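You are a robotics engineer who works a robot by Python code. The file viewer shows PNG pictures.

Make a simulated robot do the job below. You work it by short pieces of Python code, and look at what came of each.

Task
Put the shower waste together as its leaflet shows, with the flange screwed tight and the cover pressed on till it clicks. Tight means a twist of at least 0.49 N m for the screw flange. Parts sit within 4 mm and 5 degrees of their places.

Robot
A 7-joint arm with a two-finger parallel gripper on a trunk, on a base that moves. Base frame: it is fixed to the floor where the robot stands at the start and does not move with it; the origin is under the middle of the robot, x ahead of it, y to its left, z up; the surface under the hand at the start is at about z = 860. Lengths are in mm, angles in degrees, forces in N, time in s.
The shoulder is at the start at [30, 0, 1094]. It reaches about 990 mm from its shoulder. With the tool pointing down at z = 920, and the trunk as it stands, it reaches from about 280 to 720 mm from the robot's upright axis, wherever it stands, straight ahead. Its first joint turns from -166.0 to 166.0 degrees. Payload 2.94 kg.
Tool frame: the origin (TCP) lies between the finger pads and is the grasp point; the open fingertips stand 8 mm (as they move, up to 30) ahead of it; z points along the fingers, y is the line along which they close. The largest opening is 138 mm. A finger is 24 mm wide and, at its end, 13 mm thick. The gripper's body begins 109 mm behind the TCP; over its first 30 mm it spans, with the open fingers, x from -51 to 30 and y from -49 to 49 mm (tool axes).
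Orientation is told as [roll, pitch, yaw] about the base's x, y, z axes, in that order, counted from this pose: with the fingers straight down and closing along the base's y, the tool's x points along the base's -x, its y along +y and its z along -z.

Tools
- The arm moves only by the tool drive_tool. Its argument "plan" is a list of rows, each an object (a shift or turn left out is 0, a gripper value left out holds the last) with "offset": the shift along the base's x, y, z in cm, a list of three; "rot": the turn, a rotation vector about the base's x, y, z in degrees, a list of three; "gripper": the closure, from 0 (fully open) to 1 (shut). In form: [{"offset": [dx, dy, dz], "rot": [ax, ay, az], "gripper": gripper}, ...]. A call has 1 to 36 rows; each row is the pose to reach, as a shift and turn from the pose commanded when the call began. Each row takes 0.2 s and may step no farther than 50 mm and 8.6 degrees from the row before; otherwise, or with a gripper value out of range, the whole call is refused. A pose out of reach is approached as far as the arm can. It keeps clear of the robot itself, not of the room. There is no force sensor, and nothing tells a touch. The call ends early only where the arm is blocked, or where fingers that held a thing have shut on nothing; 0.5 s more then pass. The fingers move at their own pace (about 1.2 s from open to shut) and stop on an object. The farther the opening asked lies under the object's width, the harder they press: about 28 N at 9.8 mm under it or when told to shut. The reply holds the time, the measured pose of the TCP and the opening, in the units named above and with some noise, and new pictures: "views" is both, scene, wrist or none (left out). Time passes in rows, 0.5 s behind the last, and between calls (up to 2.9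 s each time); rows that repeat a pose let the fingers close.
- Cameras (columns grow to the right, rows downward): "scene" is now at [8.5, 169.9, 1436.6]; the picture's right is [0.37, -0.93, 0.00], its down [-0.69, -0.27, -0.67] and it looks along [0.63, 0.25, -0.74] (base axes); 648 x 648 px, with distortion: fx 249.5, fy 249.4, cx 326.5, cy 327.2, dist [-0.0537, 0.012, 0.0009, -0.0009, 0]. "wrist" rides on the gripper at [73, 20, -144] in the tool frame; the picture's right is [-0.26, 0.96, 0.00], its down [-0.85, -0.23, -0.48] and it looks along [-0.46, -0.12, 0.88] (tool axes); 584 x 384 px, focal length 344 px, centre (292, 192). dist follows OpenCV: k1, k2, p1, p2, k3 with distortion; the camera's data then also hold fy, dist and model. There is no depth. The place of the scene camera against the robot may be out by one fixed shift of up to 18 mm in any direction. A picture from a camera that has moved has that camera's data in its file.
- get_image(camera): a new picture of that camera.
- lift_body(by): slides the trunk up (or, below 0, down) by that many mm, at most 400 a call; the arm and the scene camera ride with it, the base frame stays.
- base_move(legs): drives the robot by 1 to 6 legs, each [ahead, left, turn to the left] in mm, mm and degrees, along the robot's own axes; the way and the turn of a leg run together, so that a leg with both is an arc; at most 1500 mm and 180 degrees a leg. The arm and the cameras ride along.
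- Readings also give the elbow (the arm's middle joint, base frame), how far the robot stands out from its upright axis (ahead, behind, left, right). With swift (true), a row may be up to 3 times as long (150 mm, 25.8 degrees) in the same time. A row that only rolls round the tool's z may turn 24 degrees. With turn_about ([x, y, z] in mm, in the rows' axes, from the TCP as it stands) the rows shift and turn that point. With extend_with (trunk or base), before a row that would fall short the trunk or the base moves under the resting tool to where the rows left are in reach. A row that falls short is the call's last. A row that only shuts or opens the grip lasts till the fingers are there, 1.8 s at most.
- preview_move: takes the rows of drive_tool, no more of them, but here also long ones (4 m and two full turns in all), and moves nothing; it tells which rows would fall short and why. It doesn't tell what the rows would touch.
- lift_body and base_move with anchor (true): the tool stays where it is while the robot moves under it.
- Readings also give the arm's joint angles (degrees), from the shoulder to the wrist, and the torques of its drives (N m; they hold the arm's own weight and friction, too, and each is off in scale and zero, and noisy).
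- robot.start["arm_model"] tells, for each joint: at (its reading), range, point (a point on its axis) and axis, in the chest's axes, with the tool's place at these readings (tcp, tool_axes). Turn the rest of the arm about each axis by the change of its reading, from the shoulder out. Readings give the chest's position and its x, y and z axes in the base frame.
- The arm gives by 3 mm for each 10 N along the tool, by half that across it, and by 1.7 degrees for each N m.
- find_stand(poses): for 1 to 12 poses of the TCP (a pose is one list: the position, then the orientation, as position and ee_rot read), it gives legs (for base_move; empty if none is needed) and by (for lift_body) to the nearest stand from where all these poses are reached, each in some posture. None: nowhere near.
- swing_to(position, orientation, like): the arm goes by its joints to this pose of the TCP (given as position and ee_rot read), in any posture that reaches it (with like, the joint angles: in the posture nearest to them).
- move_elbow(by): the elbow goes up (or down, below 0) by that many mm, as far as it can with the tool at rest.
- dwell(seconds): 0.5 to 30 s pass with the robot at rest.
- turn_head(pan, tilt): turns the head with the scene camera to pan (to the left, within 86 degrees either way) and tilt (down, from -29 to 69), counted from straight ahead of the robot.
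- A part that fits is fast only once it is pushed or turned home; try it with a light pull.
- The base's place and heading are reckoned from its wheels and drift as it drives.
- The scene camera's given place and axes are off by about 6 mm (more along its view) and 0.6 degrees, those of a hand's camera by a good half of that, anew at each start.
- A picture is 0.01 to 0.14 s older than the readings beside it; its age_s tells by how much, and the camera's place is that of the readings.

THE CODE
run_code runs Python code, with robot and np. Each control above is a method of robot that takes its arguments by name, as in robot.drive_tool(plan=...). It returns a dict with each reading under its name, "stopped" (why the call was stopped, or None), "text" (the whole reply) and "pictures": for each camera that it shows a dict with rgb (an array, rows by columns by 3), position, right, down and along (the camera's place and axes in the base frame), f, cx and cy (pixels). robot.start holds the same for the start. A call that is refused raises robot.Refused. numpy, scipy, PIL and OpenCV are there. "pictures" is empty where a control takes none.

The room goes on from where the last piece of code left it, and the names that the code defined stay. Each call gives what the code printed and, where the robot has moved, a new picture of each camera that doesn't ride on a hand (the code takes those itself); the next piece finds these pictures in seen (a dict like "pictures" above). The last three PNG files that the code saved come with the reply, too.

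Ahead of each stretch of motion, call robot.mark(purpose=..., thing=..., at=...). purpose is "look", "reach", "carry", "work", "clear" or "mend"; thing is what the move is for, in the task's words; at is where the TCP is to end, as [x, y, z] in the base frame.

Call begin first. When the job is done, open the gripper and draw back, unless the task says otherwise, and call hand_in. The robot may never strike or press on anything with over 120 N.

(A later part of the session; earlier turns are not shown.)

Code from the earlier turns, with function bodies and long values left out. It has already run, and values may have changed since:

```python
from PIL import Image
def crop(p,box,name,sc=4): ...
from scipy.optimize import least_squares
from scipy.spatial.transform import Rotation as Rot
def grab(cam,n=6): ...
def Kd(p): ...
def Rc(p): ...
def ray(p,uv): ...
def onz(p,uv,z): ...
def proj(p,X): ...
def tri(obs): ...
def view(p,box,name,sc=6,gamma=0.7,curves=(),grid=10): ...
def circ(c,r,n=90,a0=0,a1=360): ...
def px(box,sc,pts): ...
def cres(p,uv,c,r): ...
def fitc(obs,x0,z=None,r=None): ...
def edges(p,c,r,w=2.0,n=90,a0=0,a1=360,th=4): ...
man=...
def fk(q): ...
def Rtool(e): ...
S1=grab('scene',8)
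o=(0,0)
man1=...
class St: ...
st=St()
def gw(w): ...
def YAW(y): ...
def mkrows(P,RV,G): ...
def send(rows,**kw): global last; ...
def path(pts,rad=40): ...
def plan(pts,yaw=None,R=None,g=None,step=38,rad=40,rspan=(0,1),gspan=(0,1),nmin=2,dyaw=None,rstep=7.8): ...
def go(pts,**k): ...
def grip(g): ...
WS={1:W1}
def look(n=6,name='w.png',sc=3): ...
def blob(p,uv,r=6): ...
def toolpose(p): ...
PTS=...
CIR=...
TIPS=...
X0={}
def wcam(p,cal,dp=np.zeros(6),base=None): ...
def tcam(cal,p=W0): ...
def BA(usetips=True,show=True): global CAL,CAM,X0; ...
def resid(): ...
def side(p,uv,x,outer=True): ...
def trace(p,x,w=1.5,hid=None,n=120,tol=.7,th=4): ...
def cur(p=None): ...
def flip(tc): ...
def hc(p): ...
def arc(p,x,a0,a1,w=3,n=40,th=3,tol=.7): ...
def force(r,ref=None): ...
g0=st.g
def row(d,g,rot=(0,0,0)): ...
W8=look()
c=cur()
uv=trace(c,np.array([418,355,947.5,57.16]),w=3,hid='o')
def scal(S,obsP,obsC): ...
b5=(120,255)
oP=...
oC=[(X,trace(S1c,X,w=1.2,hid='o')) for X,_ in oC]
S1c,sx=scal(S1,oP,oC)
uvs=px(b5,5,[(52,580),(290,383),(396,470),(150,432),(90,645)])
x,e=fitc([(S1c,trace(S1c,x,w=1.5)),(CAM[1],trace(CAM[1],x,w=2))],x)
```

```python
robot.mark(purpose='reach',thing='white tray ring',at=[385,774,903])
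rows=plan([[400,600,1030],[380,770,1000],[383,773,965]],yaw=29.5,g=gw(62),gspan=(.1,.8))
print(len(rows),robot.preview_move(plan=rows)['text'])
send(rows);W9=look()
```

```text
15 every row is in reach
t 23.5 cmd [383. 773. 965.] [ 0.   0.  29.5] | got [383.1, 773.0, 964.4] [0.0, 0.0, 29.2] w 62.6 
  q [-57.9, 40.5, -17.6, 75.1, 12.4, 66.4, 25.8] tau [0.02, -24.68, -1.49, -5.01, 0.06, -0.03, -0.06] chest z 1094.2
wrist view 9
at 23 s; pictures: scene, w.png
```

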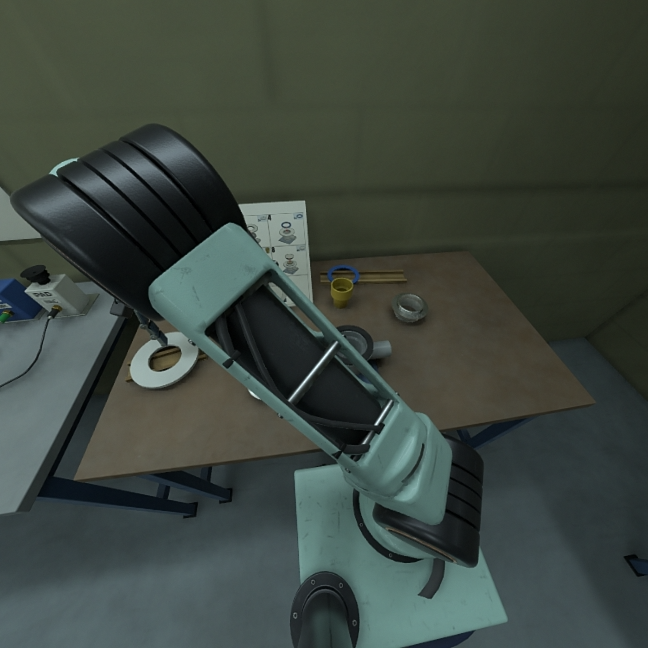

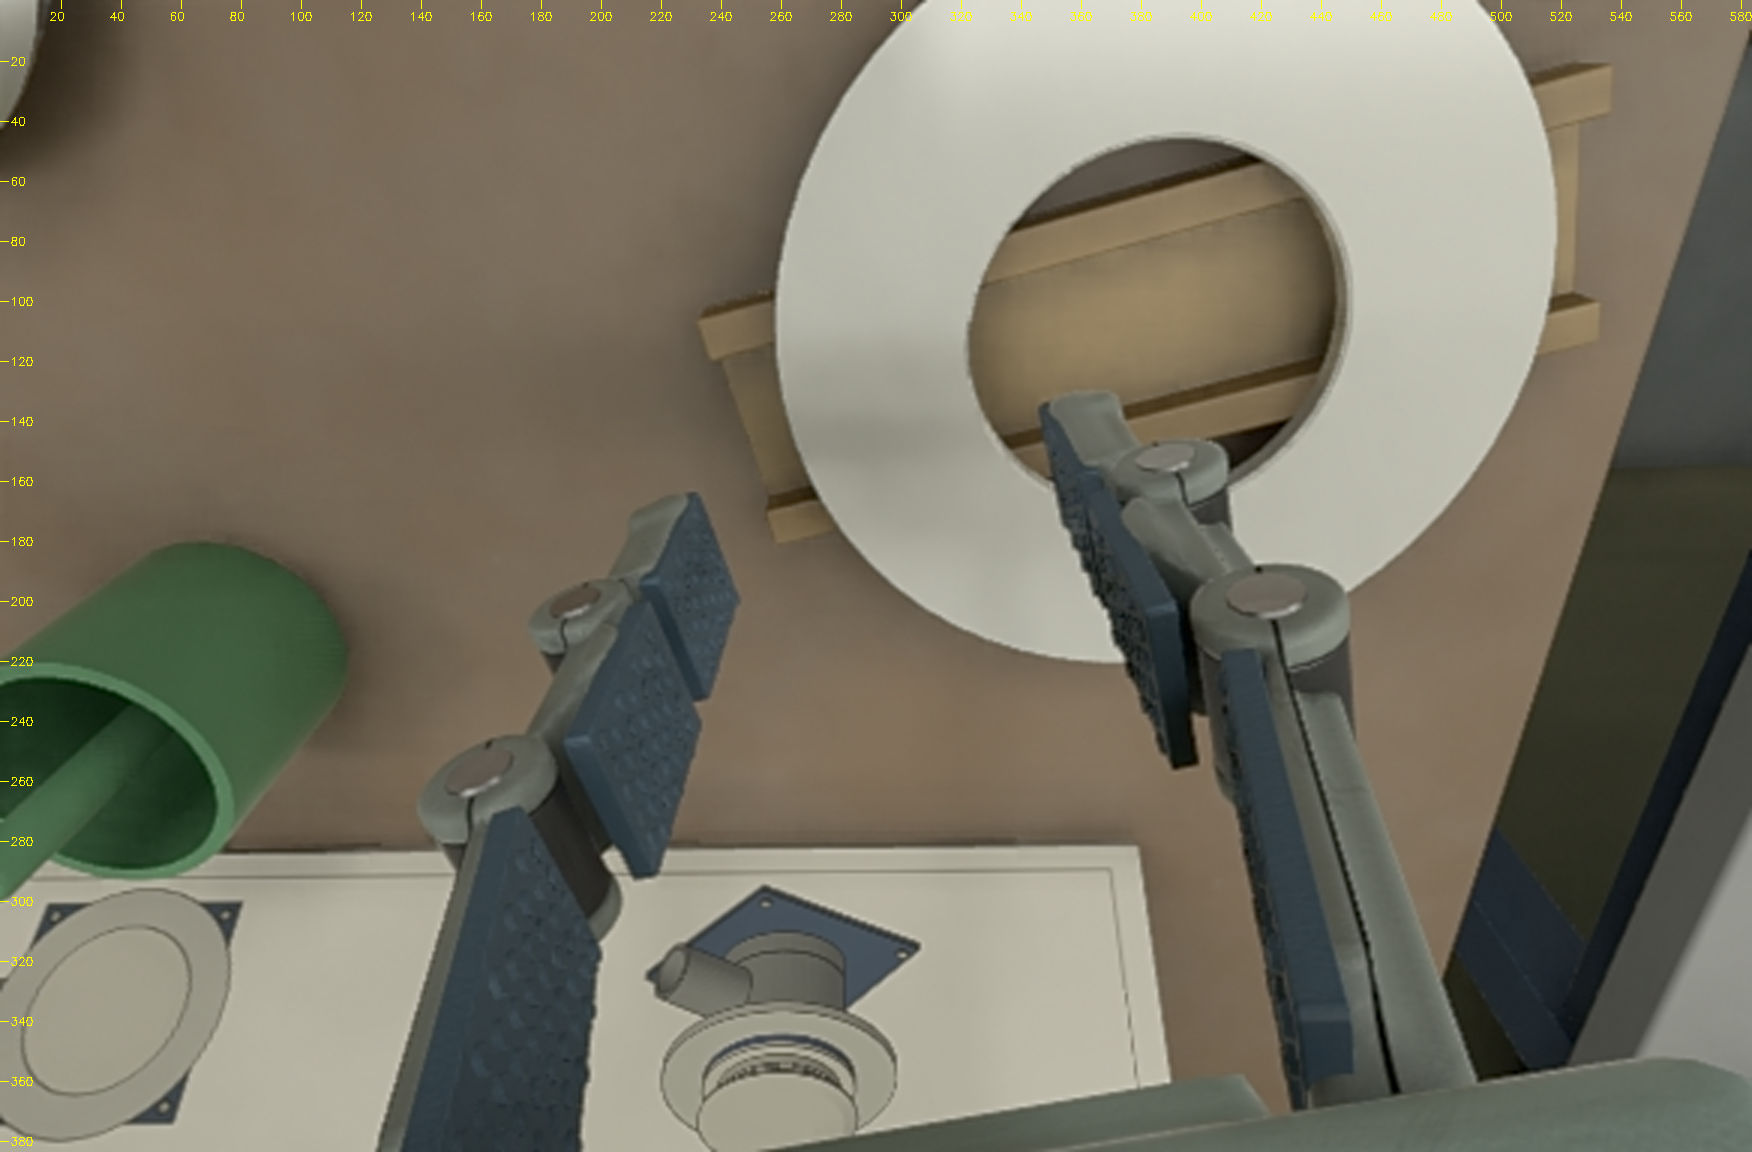

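```python
c=cur()
x,e=fitc([(c,px(o,3,[(775,320),(1100,663),(1558,230),(920,2),(1440,522)])),(CAM[1],man1['whO'][[1,2,4]])],[355,830,880,85]);print(x,e)
CIR['whO']={1:trace(CAM[1],x,w=2,hid='o'),9:trace(c,x,w=3,hid='o')}
PTS['s1']={1:px(o,3,(1247,212)),9:px(o,3,(697,319))}
PTS['s2']={1:px(o,3,(1295,336)),9:px(o,3,(778,543))}
CIR['grT'][9]=arc(c,X0['grT'],0,360,w=3,n=120)
TIPS[62.6]=px(o,3,[(698,491),(740,601),(1038,406),(1063,527)])
T62=TIPS.pop(62.6)
BA(True,2)
c=CAM[9]
def tipz(uv,w):
    tc=tcam(CAL);f=lambda z:(proj(tc,[[11.9,-w/2,z[0]],[-11.9,-w/2,z[0]],[11.9,w/2,z[0]],[-11.9,w/2,z[0]]][:len(uv)])-uv).ravel()
    s=least_squares(f,[20.]);return s.x,s.fun
print('tip',tipz(T62[:3],62.6))
x=X0['whO']
view(c,(310,30,470,175),'a.png',8,gamma=1.,curves=[proj(c,circ(x,42.5)),proj(c,circ(x-[0,0,8,0],41.5))])
im=view(c,(200,285,320,384),None,10,gamma=1,grid=0);Image.fromarray(im[::-1,::-1]).save('b.png')
```

```text
[353.25 828.89 878.06  86.17] 0.24944297067559662
rms 0.33489366661248093
cal [ 2.85  0.    0.41 -0.2   0.25  0.16] +- [0.5  0.25 1.05 0.07 0.06 0.05]
base [2.13 1.6  0.23] +- [0.75 0.98 0.08]
a [11.88 -0.12] +- [0.12 0.38]
v0 [ 0.02  0.02  0.08 -0.02  0.01  0.  ] +- [0.5  0.5  0.39 0.05 0.04 0.06]
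v1 [ 0.45 -0.2  -0.59 -0.03 -0.01 -0.02] +- [0.37 0.36 0.37 0.05 0.04 0.04]
v2 [-0.12 -0.48 -0.06  0.03 -0.01 -0.01] +- [0.28 0.28 0.29 0.05 0.04 0.04]
v3 [-0.23  0.71  0.29  0.04 -0.   -0.06] +- [0.41 0.37 0.37 0.06 0.06 0.07]
v4 [ 0.86 -0.13 -0.33  0.   -0.    0.02] +- [0.45 0.37 0.38 0.06 0.06 0.06]
v6 [ 0.02 -0.25 -0.42 -0.    0.26 -0.01] +- [0.26 0.25 0.36 0.06 0.14 0.06]
v7 [-0.76  0.11  0.89 -0.01 -0.19  0.02] +- [0.26 0.25 0.37 0.06 0.14 0.06]
v8 [-0.12  0.17  0.18  0.01  0.   -0.01] +- [0.27 0.26 0.32 0.06 0.05 0.04]
v9 [-0.01  0.15  0.1  -0.02  0.    0.05] +- [0.4  0.43 0.41 0.06 0.06 0.06]
t137.9 [7.79] +- [0.59]
t126.1 [13.5] +- [0.68]
bA [373.33 274.31 865.71] +- [0.58 0.51 1.62]
bB [337.71 399.82 866.28] +- [0.58 0.38 1.51]
bC [498.32 309.95 867.28] +- [0.76 0.4  1.89]
bD [463.09 435.43 865.6 ] +- [0.64 0.32 1.45]
r1 [770.3  176.44 870.85] +- [0.79 0.6  1.44]
r2 [828.48 187.43 872.13] +- [1.07 0.62 1.57]
r3 [819.81 185.14 870.41] +- [1.04 0.65 1.6 ]
r4 [779.25 178.54 871.96] +- [0.81 0.57 1.39]
stem [501.87 613.29 952.92] +- [0.69 0.54 1.35]
s1 [376.57 726.4  867.39] +- [0.69 0.46 1.63]
s2 [428.22 756.41 869.48] +- [0.84 0.51 1.71]
bodyO [418.37 354.73 942.27  58.08] +- [0.54 0.27 1.23 0.11]
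bodyI [418.14 355.12 941.17  41.55] +- [0.55 0.28 1.23 0.09]
yel [636.77 393.76 937.64  33.19] +- [0.69 0.28 1.2  0.08]
grT [502.21 612.87 919.69  32.04] +- [0.62 0.33 1.2  0.07]
bluO [760.54 398.25 877.21  55.17] +- [0.74 0.36 1.2  0.19]
blkO [785.6  260.4  876.51  57.14] +- [0.75 0.38 1.31 0.21]
floor [418.22 354.78 879.95  34.11] +- [0.61 0.3  1.61 0.32]
stepI [418.13 354.95 923.79  33.4 ] +- [0.54 0.27 1.23 0.07]
stepO [417.79 354.94 924.66  40.94] +- [0.62 0.28 1.42 0.2 ]
whO [353.46 829.15 877.53  86.01] +- [0.66 0.73 1.84 0.52]
tip (array([28.39]), array([ 0.17,  0.07,  0.22,  0.15,  0.32, -0.28]))
at 23 s; pictures: a.png, b.png
```

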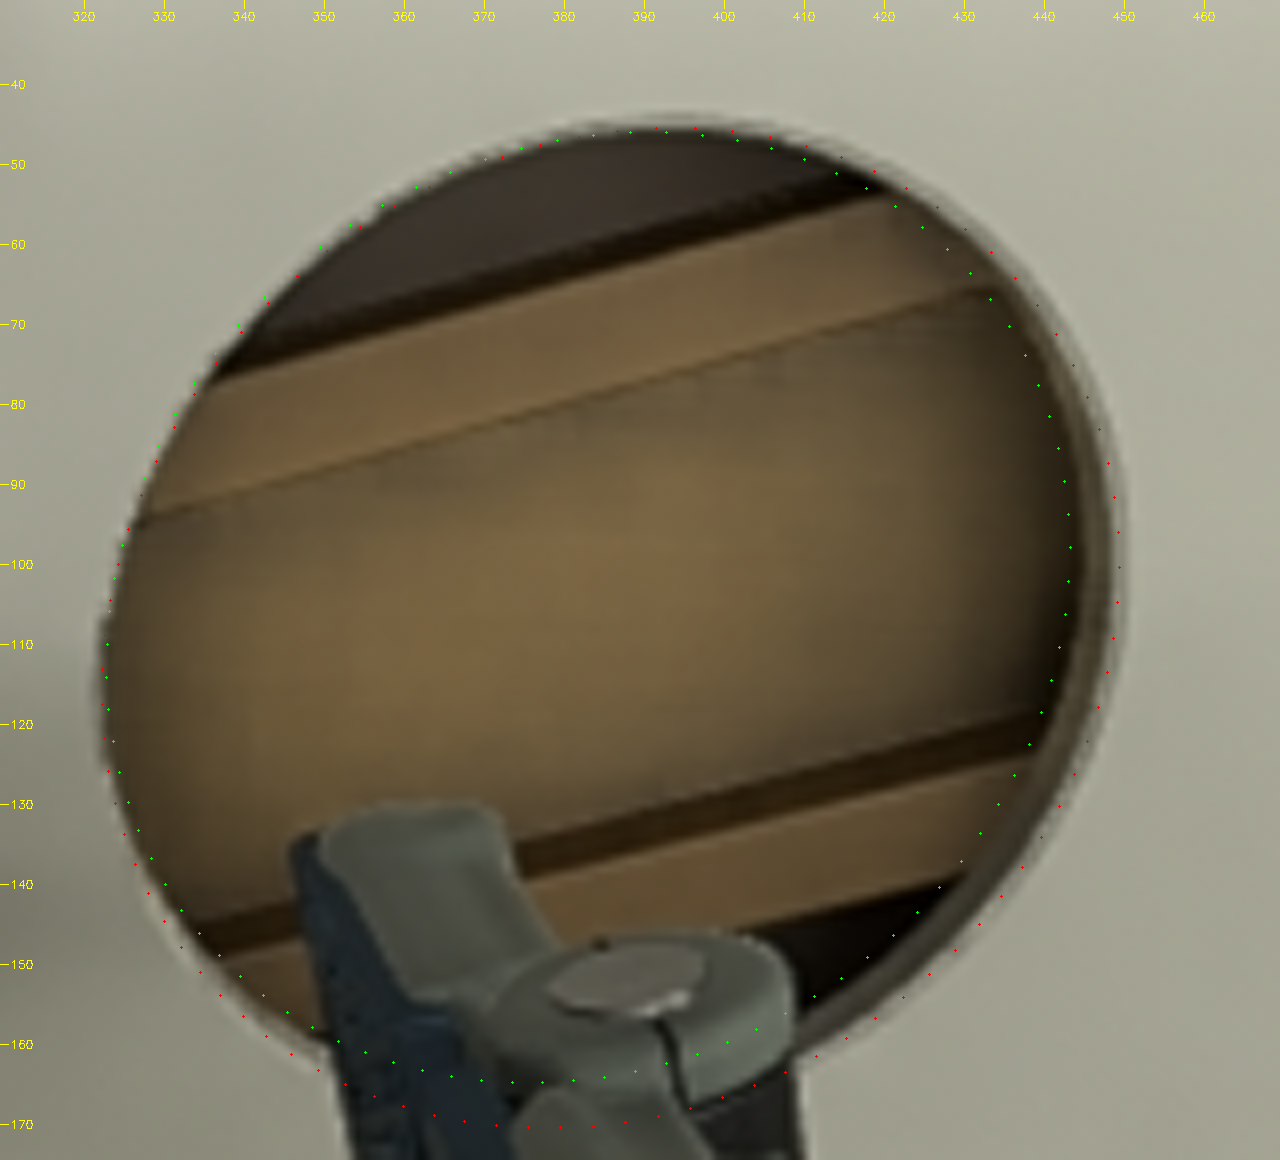

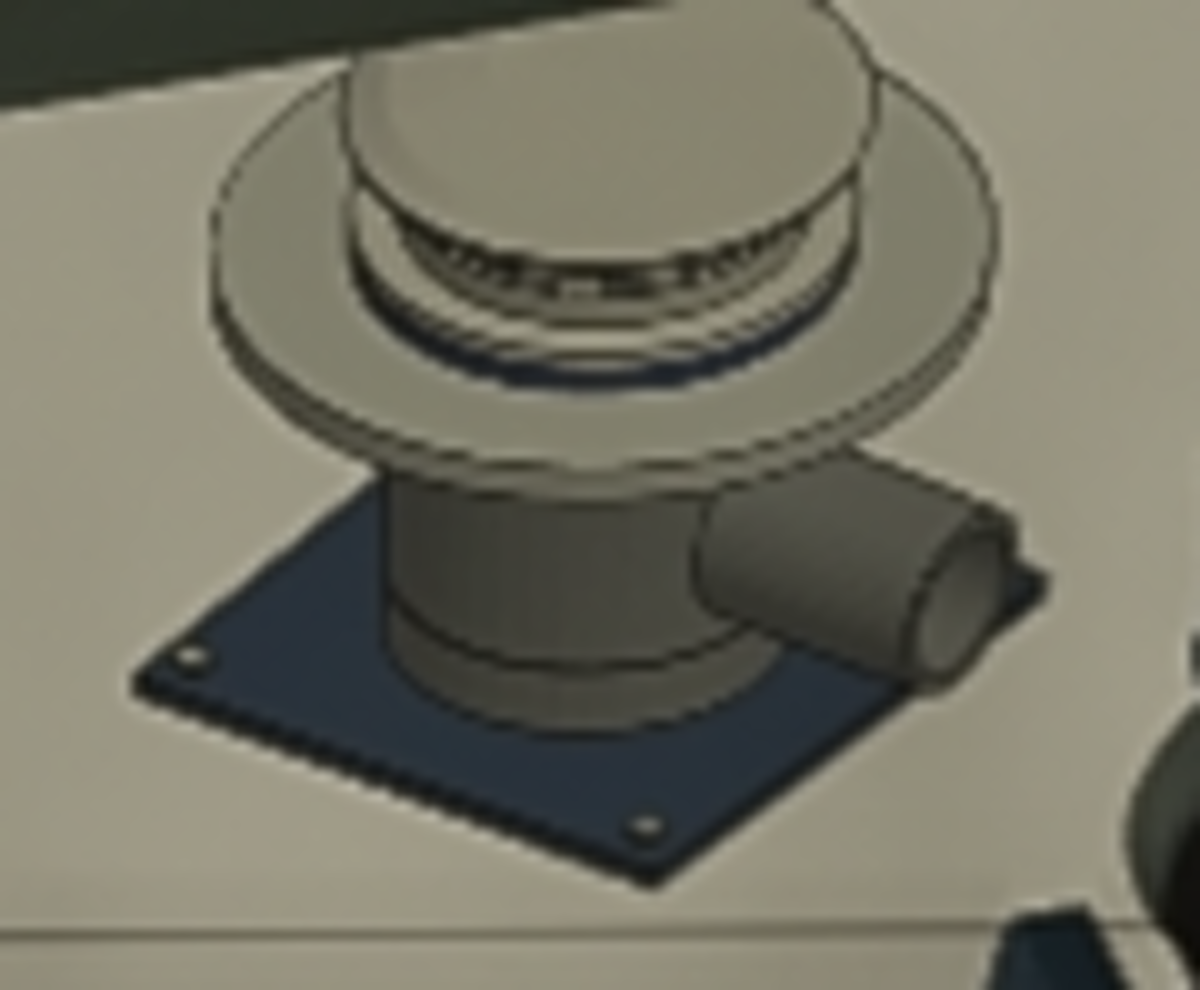

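```python
def jac(q):
    J=np.zeros((6,7));p,R,_=fk(q)
    for i in range(7):
        q2=list(q);q2[i]+=.01;p2,R2,_=fk(q2);J[:3,i]=(p2-p)/1000/np.radians(.01);J[3:,i]=Rot.from_matrix(R2@np.linalg.inv(R)).as_rotvec()/np.radians(.01)
    return J
def gravreg(q):
    # torque of unit weights at elbow, wrist and tcp
    def hs(q):
        p,R,pts=fk(q);return np.array([pts[3][2],pts[5][2],p[2],pts[2][2]])/1000
    h=hs(q);A=np.zeros((7,4))
    for i in range(7):
        q2=list(q);q2[i]+=.01;A[i]=(hs(q2)-h)/np.radians(.01)
    return A
FREE=[WS[i]['rd'] for i in (0,1,2,3,4,6,8,9)]
def fitg():
    global GM
    A=np.vstack([np.c_[gravreg(r['joint angles']),np.eye(7)] for r in FREE]);b=np.concatenate([r['joint torques'] for r in FREE])
    GM=np.linalg.lstsq(np.vstack([A,np.eye(11)*1e-3]),np.r_[b,np.zeros(11)],rcond=None)[0];print(GM,(A@GM-b).reshape(-1,7).std(0))
fitg()
SG=np.array([.25,.3,.12,.12,.06,.06,.05])
def wrench(r):
    q=r['joint angles'];d=np.array(r['joint torques'])-np.c_[gravreg(q),np.eye(7)]@GM
    W=-np.linalg.lstsq(jac(q).T/SG[:,None],d/SG,rcond=None)[0];C=np.array(r['chest axes']).T
    return np.r_[C@W[:3],C@W[3:]]
for i in range(10):print(i,wrench(WS[i]['rd']))
```

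```text
[ 21.45 -18.61  37.65  73.62  -0.14  -3.18   0.13   0.96  -0.     0.01   0.02] [0.25 0.11 0.09 0.21 0.05 0.07 0.04]
0 [ 0.3   0.05  0.13 -0.04  0.07 -0.03]
1 [ 0.46  0.04 -0.05 -0.02  0.08  0.02]
2 [-1.37 -1.02 -0.4   0.32 -0.29  0.02]
3 [ 3.49 -0.14  0.44  0.11  0.96  0.06]
4 [ 0.71 -0.26  0.27  0.06  0.27  0.05]
5 [-8.64  0.32  3.65 -0.19 -2.31 -0.11]
6 [-0.22  0.32 -0.25  0.03 -0.09 -0.02]
7 [-8.57 -5.67 15.29  0.4  -1.72 -0.03]
8 [-1.23  0.09 -0.79 -0.04 -0.49 -0.02]
9 [-0.19  0.91  0.59 -0.35 -0.09 -0.07]
at 23 s; pictures: none, as the robot has not moved
```

```python
def fz(r):
    q=r['joint angles'];d=np.array(r['joint torques'])-np.c_[gravreg(q),np.eye(7)]@GM
    A=np.vstack([jac(q).T/SG[:,None],np.diag([0,0,0,1/.05,1/.05,0])]);W=-np.linalg.lstsq(A,np.r_[d/SG,np.zeros(6)],rcond=None)[0];C=np.array(r['chest axes']).T
    return np.r_[C@W[:3],W[5]]
r=go([[384.5,774.3,930],[384.5,774.3,903]],step=18,rad=10);print(fz(r))
W10=look();c=cur()
CIR['whO'][10]=trace(c,X0['whO'],w=4,hid='o')
BA(True,0);print(X0['whO'],CAM[10]['tcp'])
c=CAM[10];x=X0['whO']
view(c,(290,40,520,220),'a.png',6,gamma=1.,curves=[proj(c,circ(x,42.7)),proj(c,circ(x-[0,0,7,0],41.7))]);
```

```text
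t 25.2 cmd [384.5 774.3 903. ] [ 0.   0.  29.5] | got [384.9, 774.3, 902.4] [-0.1, 0.1, 29.7] w 62.6 
  q [-57.1, 44.9, -16.1, 77.9, 13.2, 59.1, 24.7] tau [-0.07, -25.21, -1.63, -5.11, 0.02, -0.07, 0.0] chest z 1094.2
[-0.46 -0.32  0.34  0.01]
wrist view 10
rms 0.33410187603247826
[353.75 828.9  878.63  85.67] [384.57 774.6  902.56]
at 25 s; pictures: scene, w.png, a.png
```

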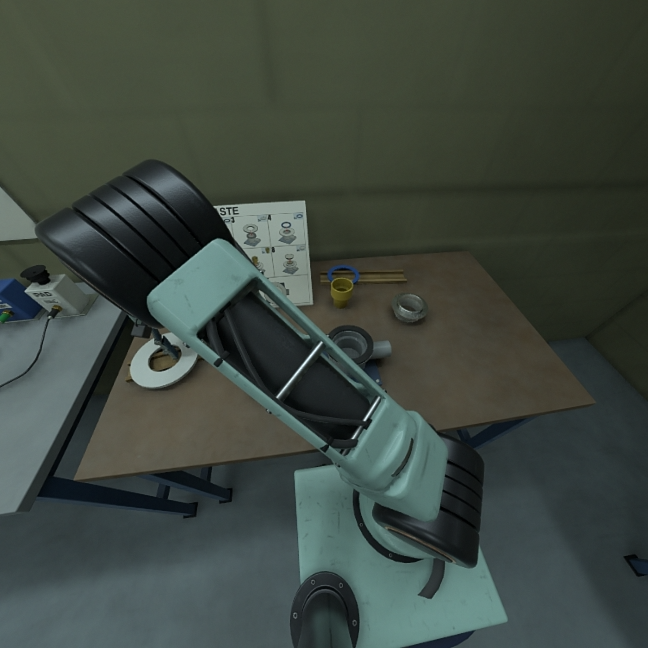

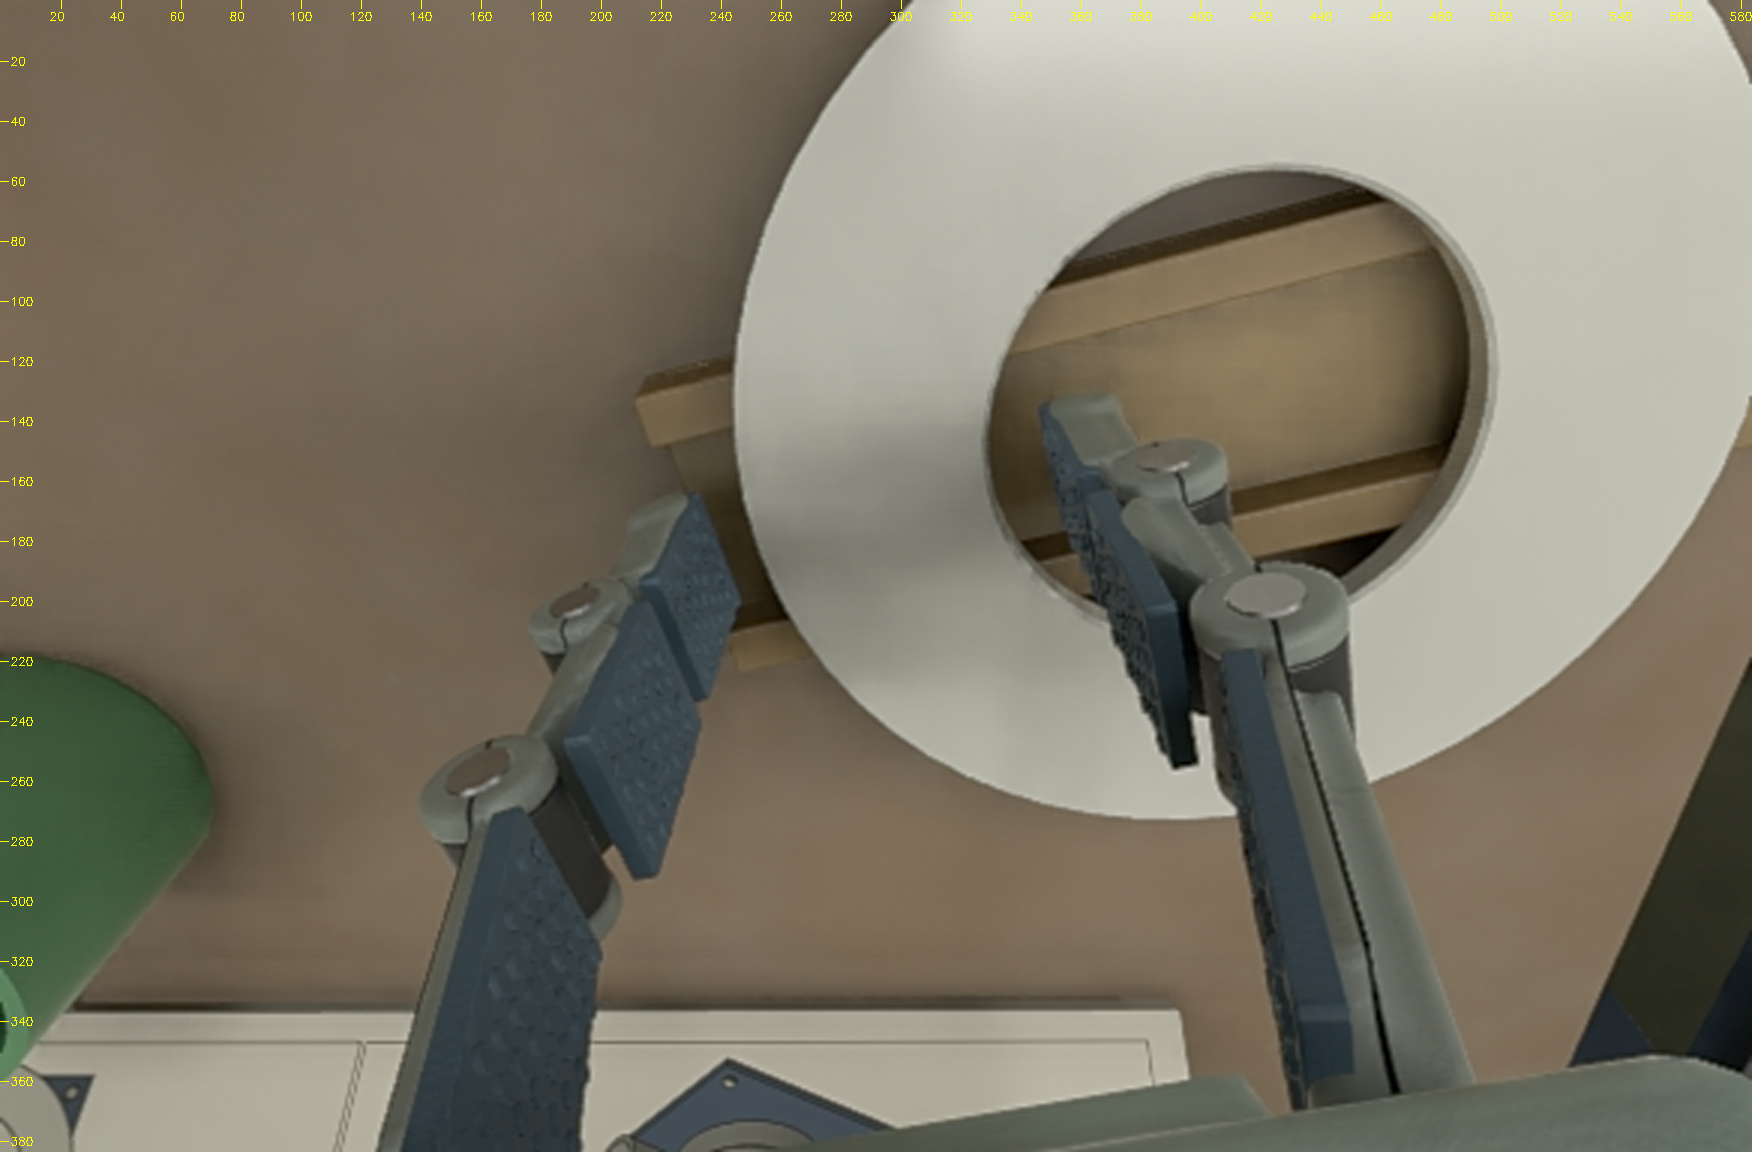

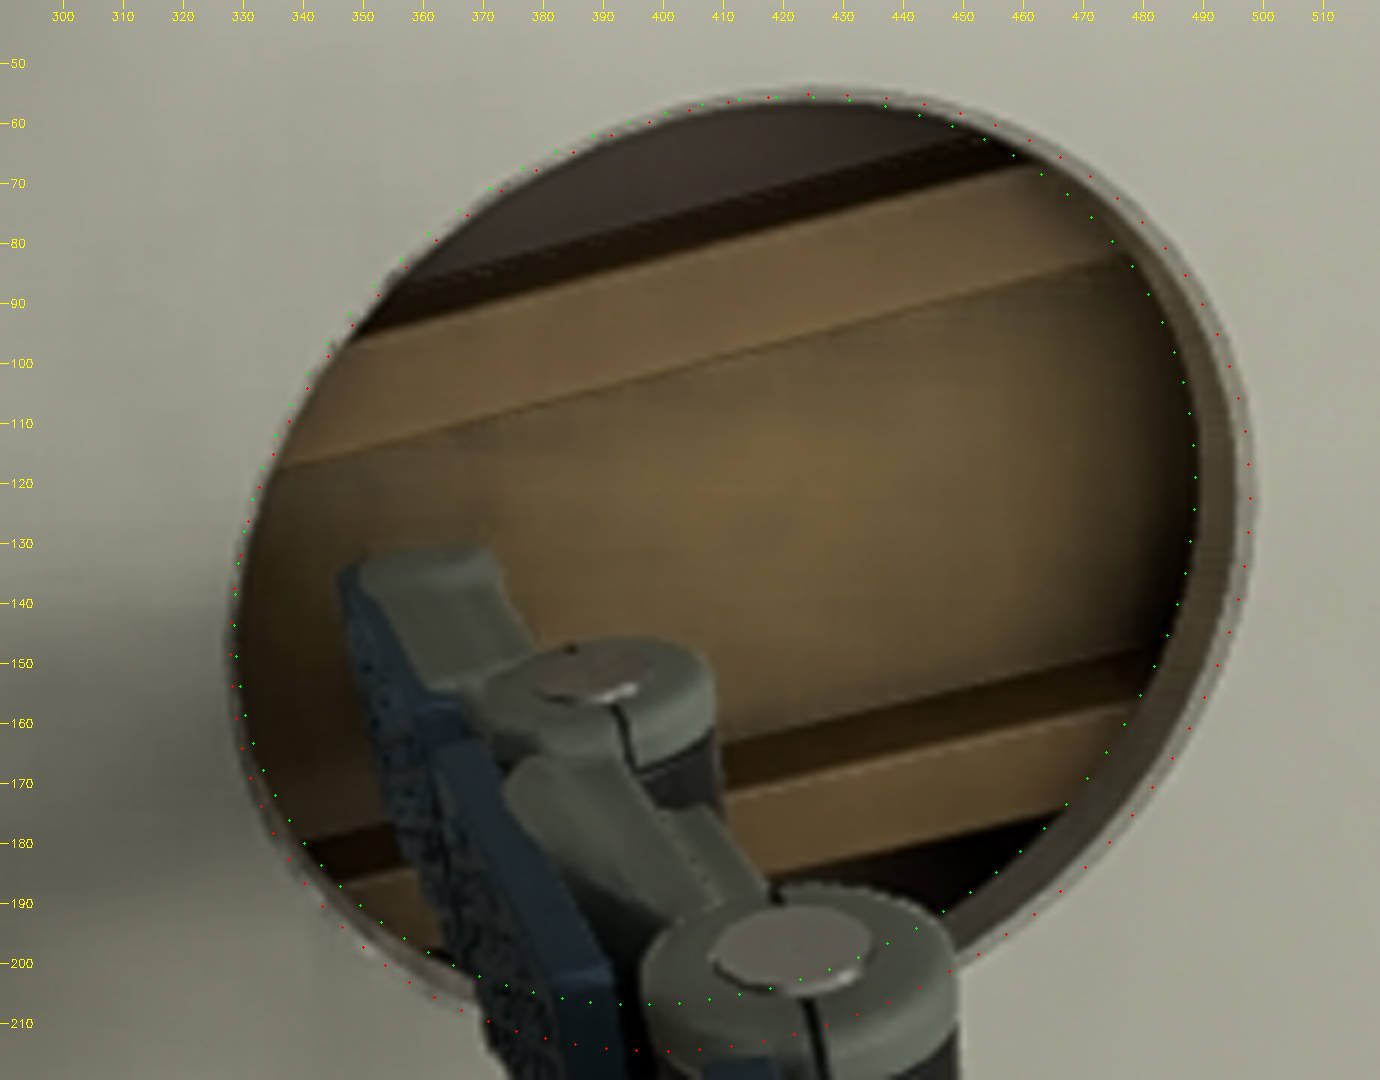

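```python
r=send([row((0,0,-1),gw(54)),row((0,0,-1),gw(35.5))]);print(fz(r))
if 41<r['gripper_width']<48:
    robot.mark(purpose='carry',thing='white tray ring',at=[449,300,978])
    r=go([st.p+[0,0,45]],step=18);print(fz(r))
W11=look()
def tiltfit(h,obs,x0):
    # obs: list of (uv, r, dz); fits centre and tilt of a part in the frame of camera h
    def f(x):
        R=Rot.from_rotvec([x[3],x[4],0],degrees=True).as_matrix();q=dict(h);q['position']=R.T@(h['position']-x[:3])
        for k in ('right','down','along'):q[k]=R.T@h[k]
        return np.concatenate([cres(q,uv,np.array([0,0,dz]),r) for uv,r,dz in obs]+[x[3:]/5])
    s=least_squares(f,np.r_[x0[:3],0,0],loss='soft_l1',f_scale=.3);return s.x,np.median(np.abs(s.fun))
h=hc(W11);x0=np.array([0,63,-23,85.67]);uv=trace(h,x0,w=4,hid='o');print(len(uv),fitc([(h,uv)],x0,r=85.67),tiltfit(h,[(uv,85.67,0)],x0))
h0=hc(W10);print(tiltfit(h0,[(CIR['whO'][10],85.67,0)],x0))
```

```text
t 25.9 cmd [384.5 774.3 902. ] [ 0.   0.  29.5] | got [386.0, 774.6, 901.2] [-0.1, 0.1, 29.7] w 44.6 
  q [-57.1, 44.9, -16.1, 78.0, 13.2, 59.0, 24.7] tau [-0.32, -25.13, -1.7, -5.42, 0.01, 0.19, 0.06] chest z 1094.2
[-0.03  0.18 -0.99  0.05]
t 27.3 cmd [384.5 774.3 947. ] [ 0.   0.  29.5] | got [386.3, 774.3, 947.1] [-0.2, 0.0, 29.7] w 44.6 
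  q [-57.3, 41.8, -16.5, 75.6, 12.0, 64.4, 25.6] tau [-0.03, -25.43, -1.8, -5.88, 0.04, 0.11, 0.02] chest z 1094.2
[-0.22  0.14 -1.79  0.04]
wrist view 11
69 (array([  0.17,  62.86, -22.43,  85.67]), np.float64(0.0941022058864826)) (array([  0.17,  62.84, -22.51,   0.02,  -0.07]), np.float64(0.0944777412895182))
(array([  0.21,  62.47, -23.8 ,   0.03,  -0.07]), np.float64(0.08668853949654244))
at 27 s; pictures: scene, w.png
```

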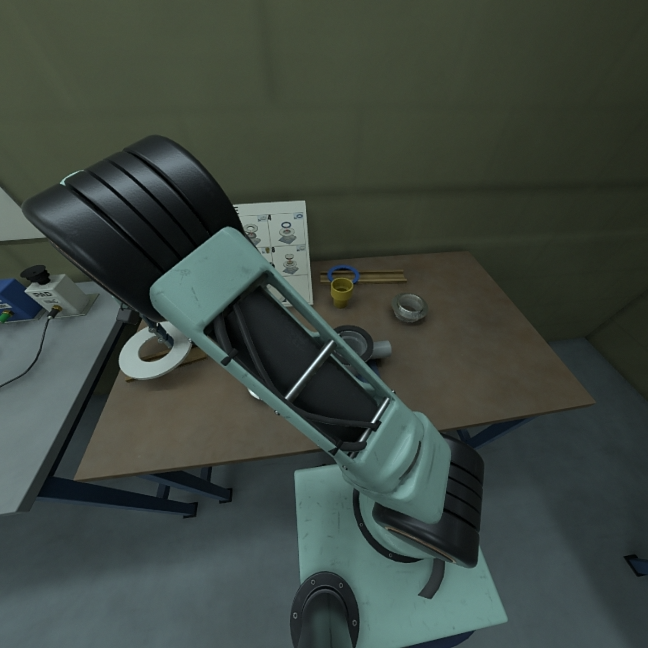

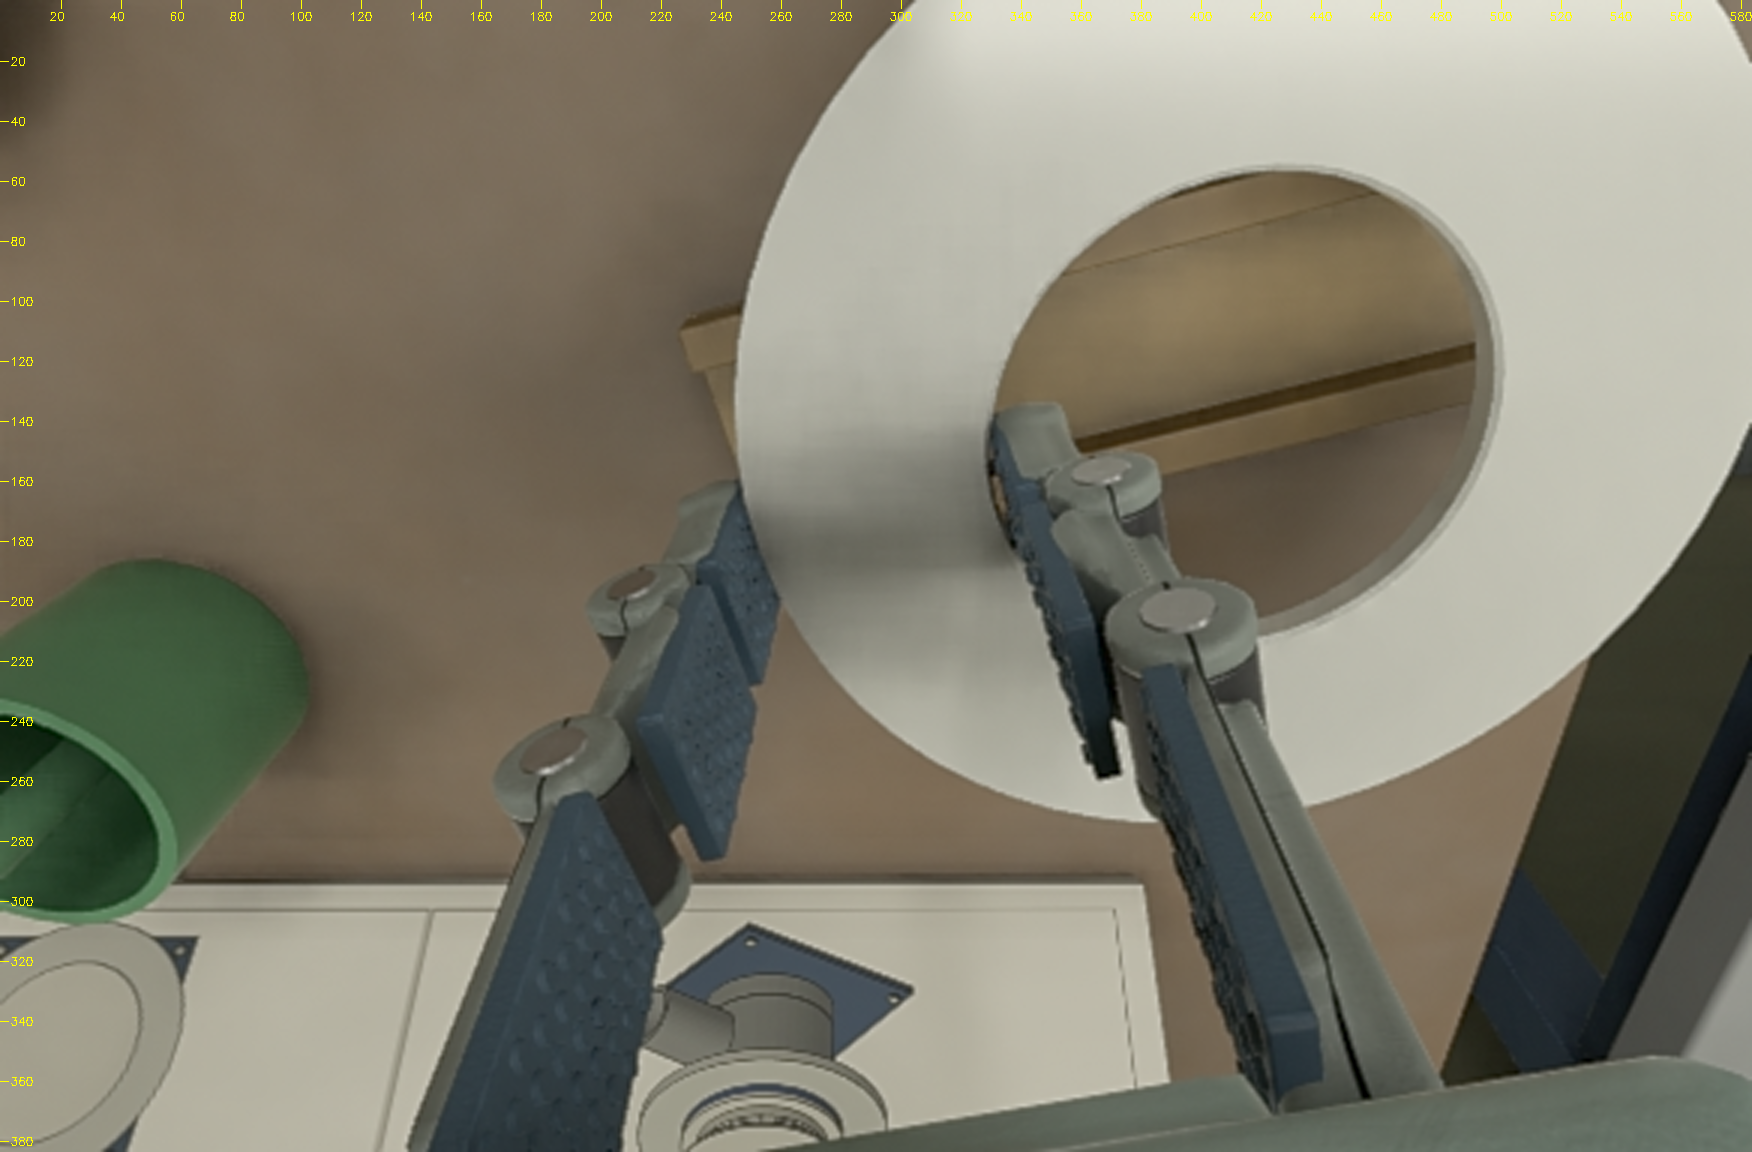

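```python
rows=plan([[385,770,1015],[449,300.1,1020],[449,300.1,996]],rad=45)
print(len(rows),robot.preview_move(plan=rows)['text'])
r=send(rows);print(fz(r));W12=look()
h=hc(W12);x0=np.array([0.2,62.85,-22.5,85.67]);uv=trace(h,x0,w=3,hid='o');print(len(uv),tiltfit(h,[(uv,85.67,0)],x0))
c=cur();print(c['tcp'])
view(c,(290,40,520,220),'a.png',6,gamma=.6,curves=[proj(c,circ(X0[k],X0[k][3])) for k in ('bodyI','floor','stepI','stepO')]);
```

```text
18 every row is in reach
t 31.2 cmd [449.  300.1 996. ] [ 0.   0.  29.5] | got [450.5, 300.0, 995.6] [-0.2, 0.1, 29.7] w 44.6 
  q [-29.6, 0.9, -36.9, 126.8, 0.5, 52.4, -21.5] tau [-0.32, -9.76, 0.39, -5.23, 0.04, 0.11, 0.07] chest z 1095.5
[ 0.52 -0.54 -2.3   0.01]
wrist view 12
67 (array([  0.2 ,  62.8 , -22.69,   0.03,  -0.19]), np.float64(0.07956674320203513))
[449.89 300.23 996.  ]
at 31 s; pictures: scene, w.png, a.png
```

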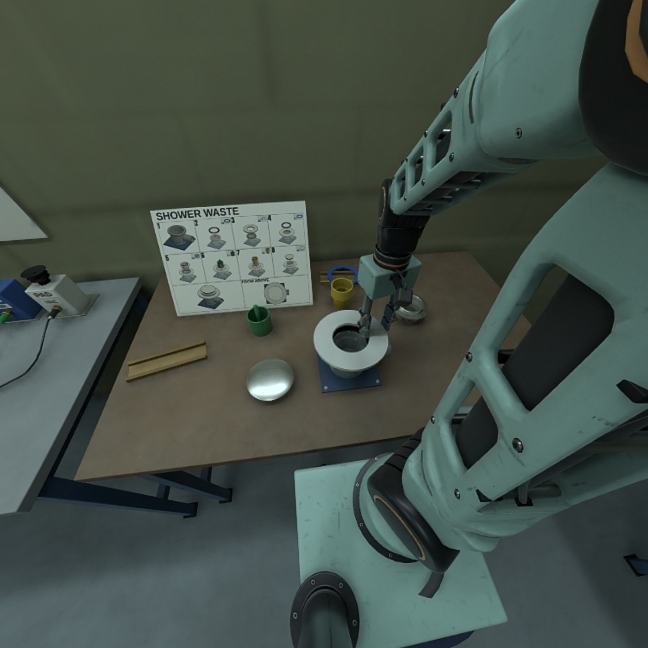

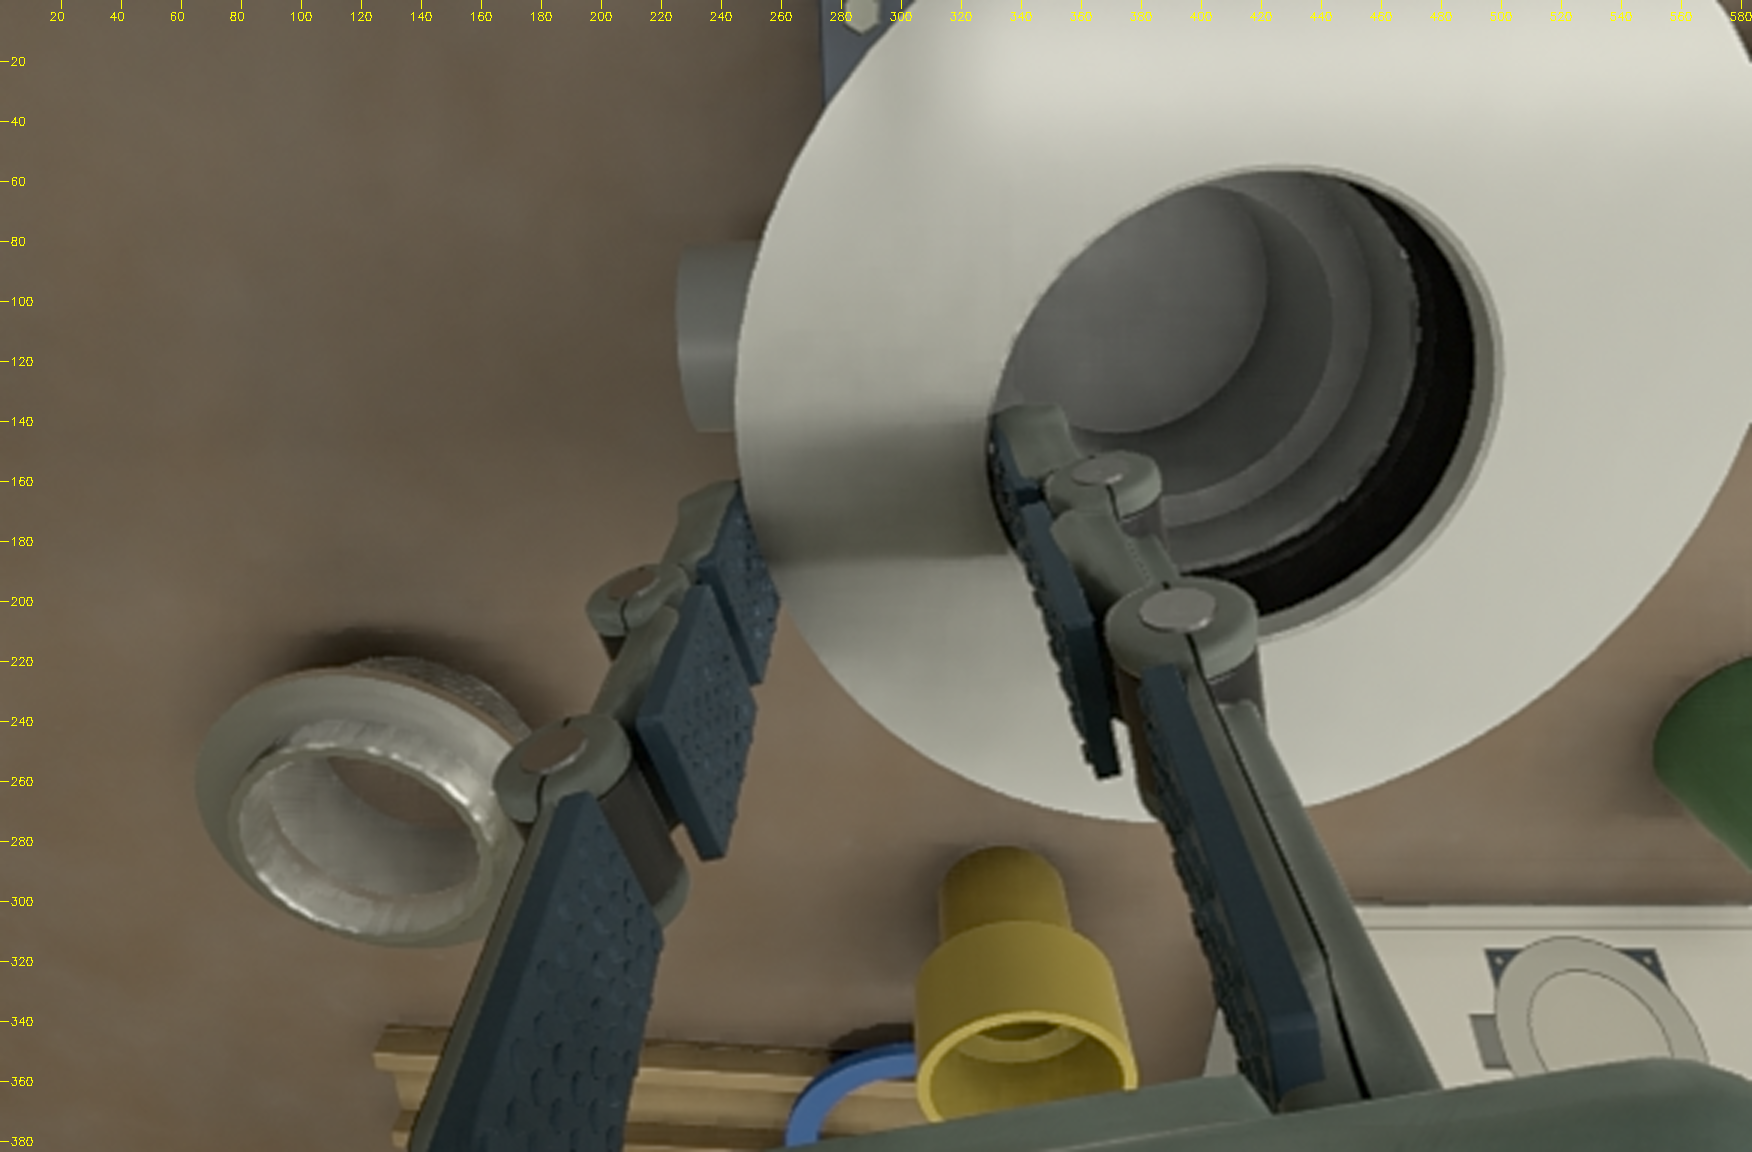

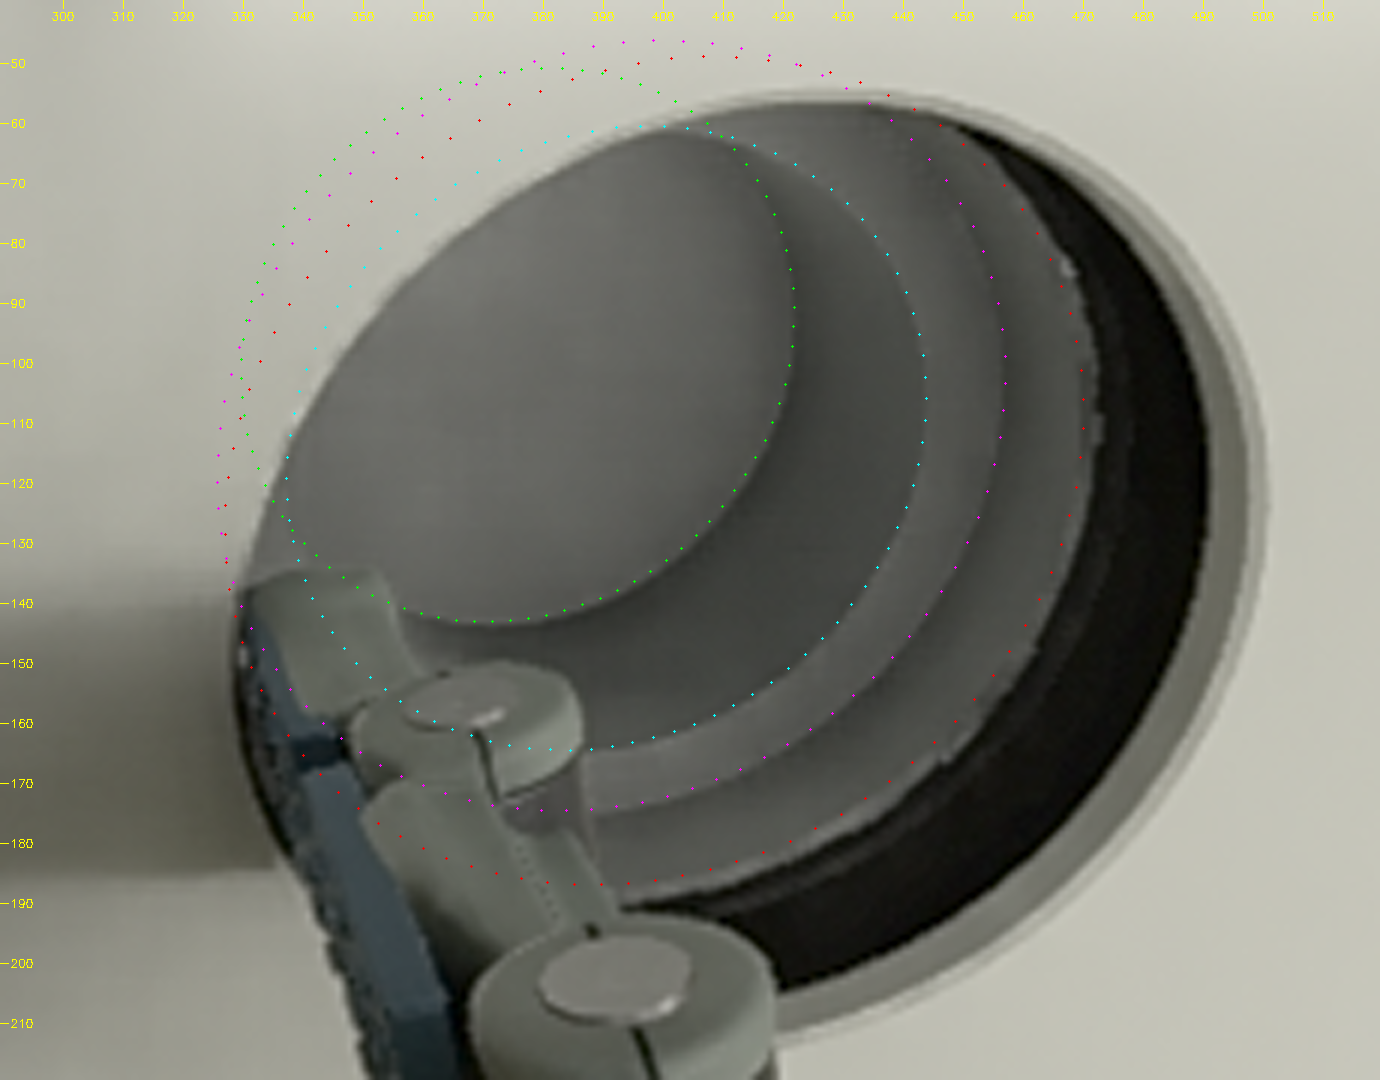

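```python
def addbody(v,c,rng=None):
    rng=rng or {'floor':(20,140),'stepI':(45,165),'stepO':(50,140)}
    for k,(a,b) in rng.items(): CIR[k][v]=arc(c,X0[k],a,b,w=1.8,th=1.2)
addbody(12,c);CIR['yel'][12]=arc(c,X0['yel'],110,300,w=2)
BA(True,0);c=CAM[12]
def inhand(c,x): return c['tcp']+c['Rt']@(np.array(x[:3])*[-1,1,-1])
BC=(X0['bodyO'][:2]+X0['stepI'][:2])/2
ctr=inhand(c,[.2,62.8,-22.6]);print(c['tcp'],ctr,BC)
d=BC-ctr[:2];print(d)
assert np.linalg.norm(d)<3
tgt=np.r_[st.p[:2]+d,979.0]
r=go([tgt+[0,0,8],tgt],step=8,rad=4);print(fz(r))
W13=look();c=cur();addbody(13,c);BA(True,0);c=CAM[13]
h=hc(W13);uv=trace(h,x0,w=3,hid='o');xh,_=tiltfit(h,[(uv,85.67,0)],x0);print(xh,c['tcp'],inhand(c,xh))
view(c,(290,40,520,220),'a.png',6,gamma=.6,curves=[proj(c,circ(X0[k],X0[k][3])) for k in ('bodyI','floor','stepI','stepO')]);
```

```text
rms 0.3334755902057338
[449.42 299.91 996.23] [418.5  354.48 973.41] [418.32 354.94]
[-0.18  0.46]
t 32.3 cmd [448.82 300.56 979.  ] [ 0.   0.  29.5] | got [449.8, 301.0, 978.9] [0.2, -0.1, 29.6] w 44.6 
  q [-28.8, 3.1, -37.0, 128.2, 2.7, 49.4, -23.9] tau [0.26, -9.82, -0.16, -4.6, 0.07, 0.02, -0.08] chest z 1095.6
[-0.02  0.1  -0.27 -0.04]
wrist view 13
rms 0.33369854475868654
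[  0.03  62.87 -22.4    0.01  -0.17] [450.22 300.42 978.91] [419.1  355.1  956.64]
at 32 s; pictures: scene, w.png, a.png
```

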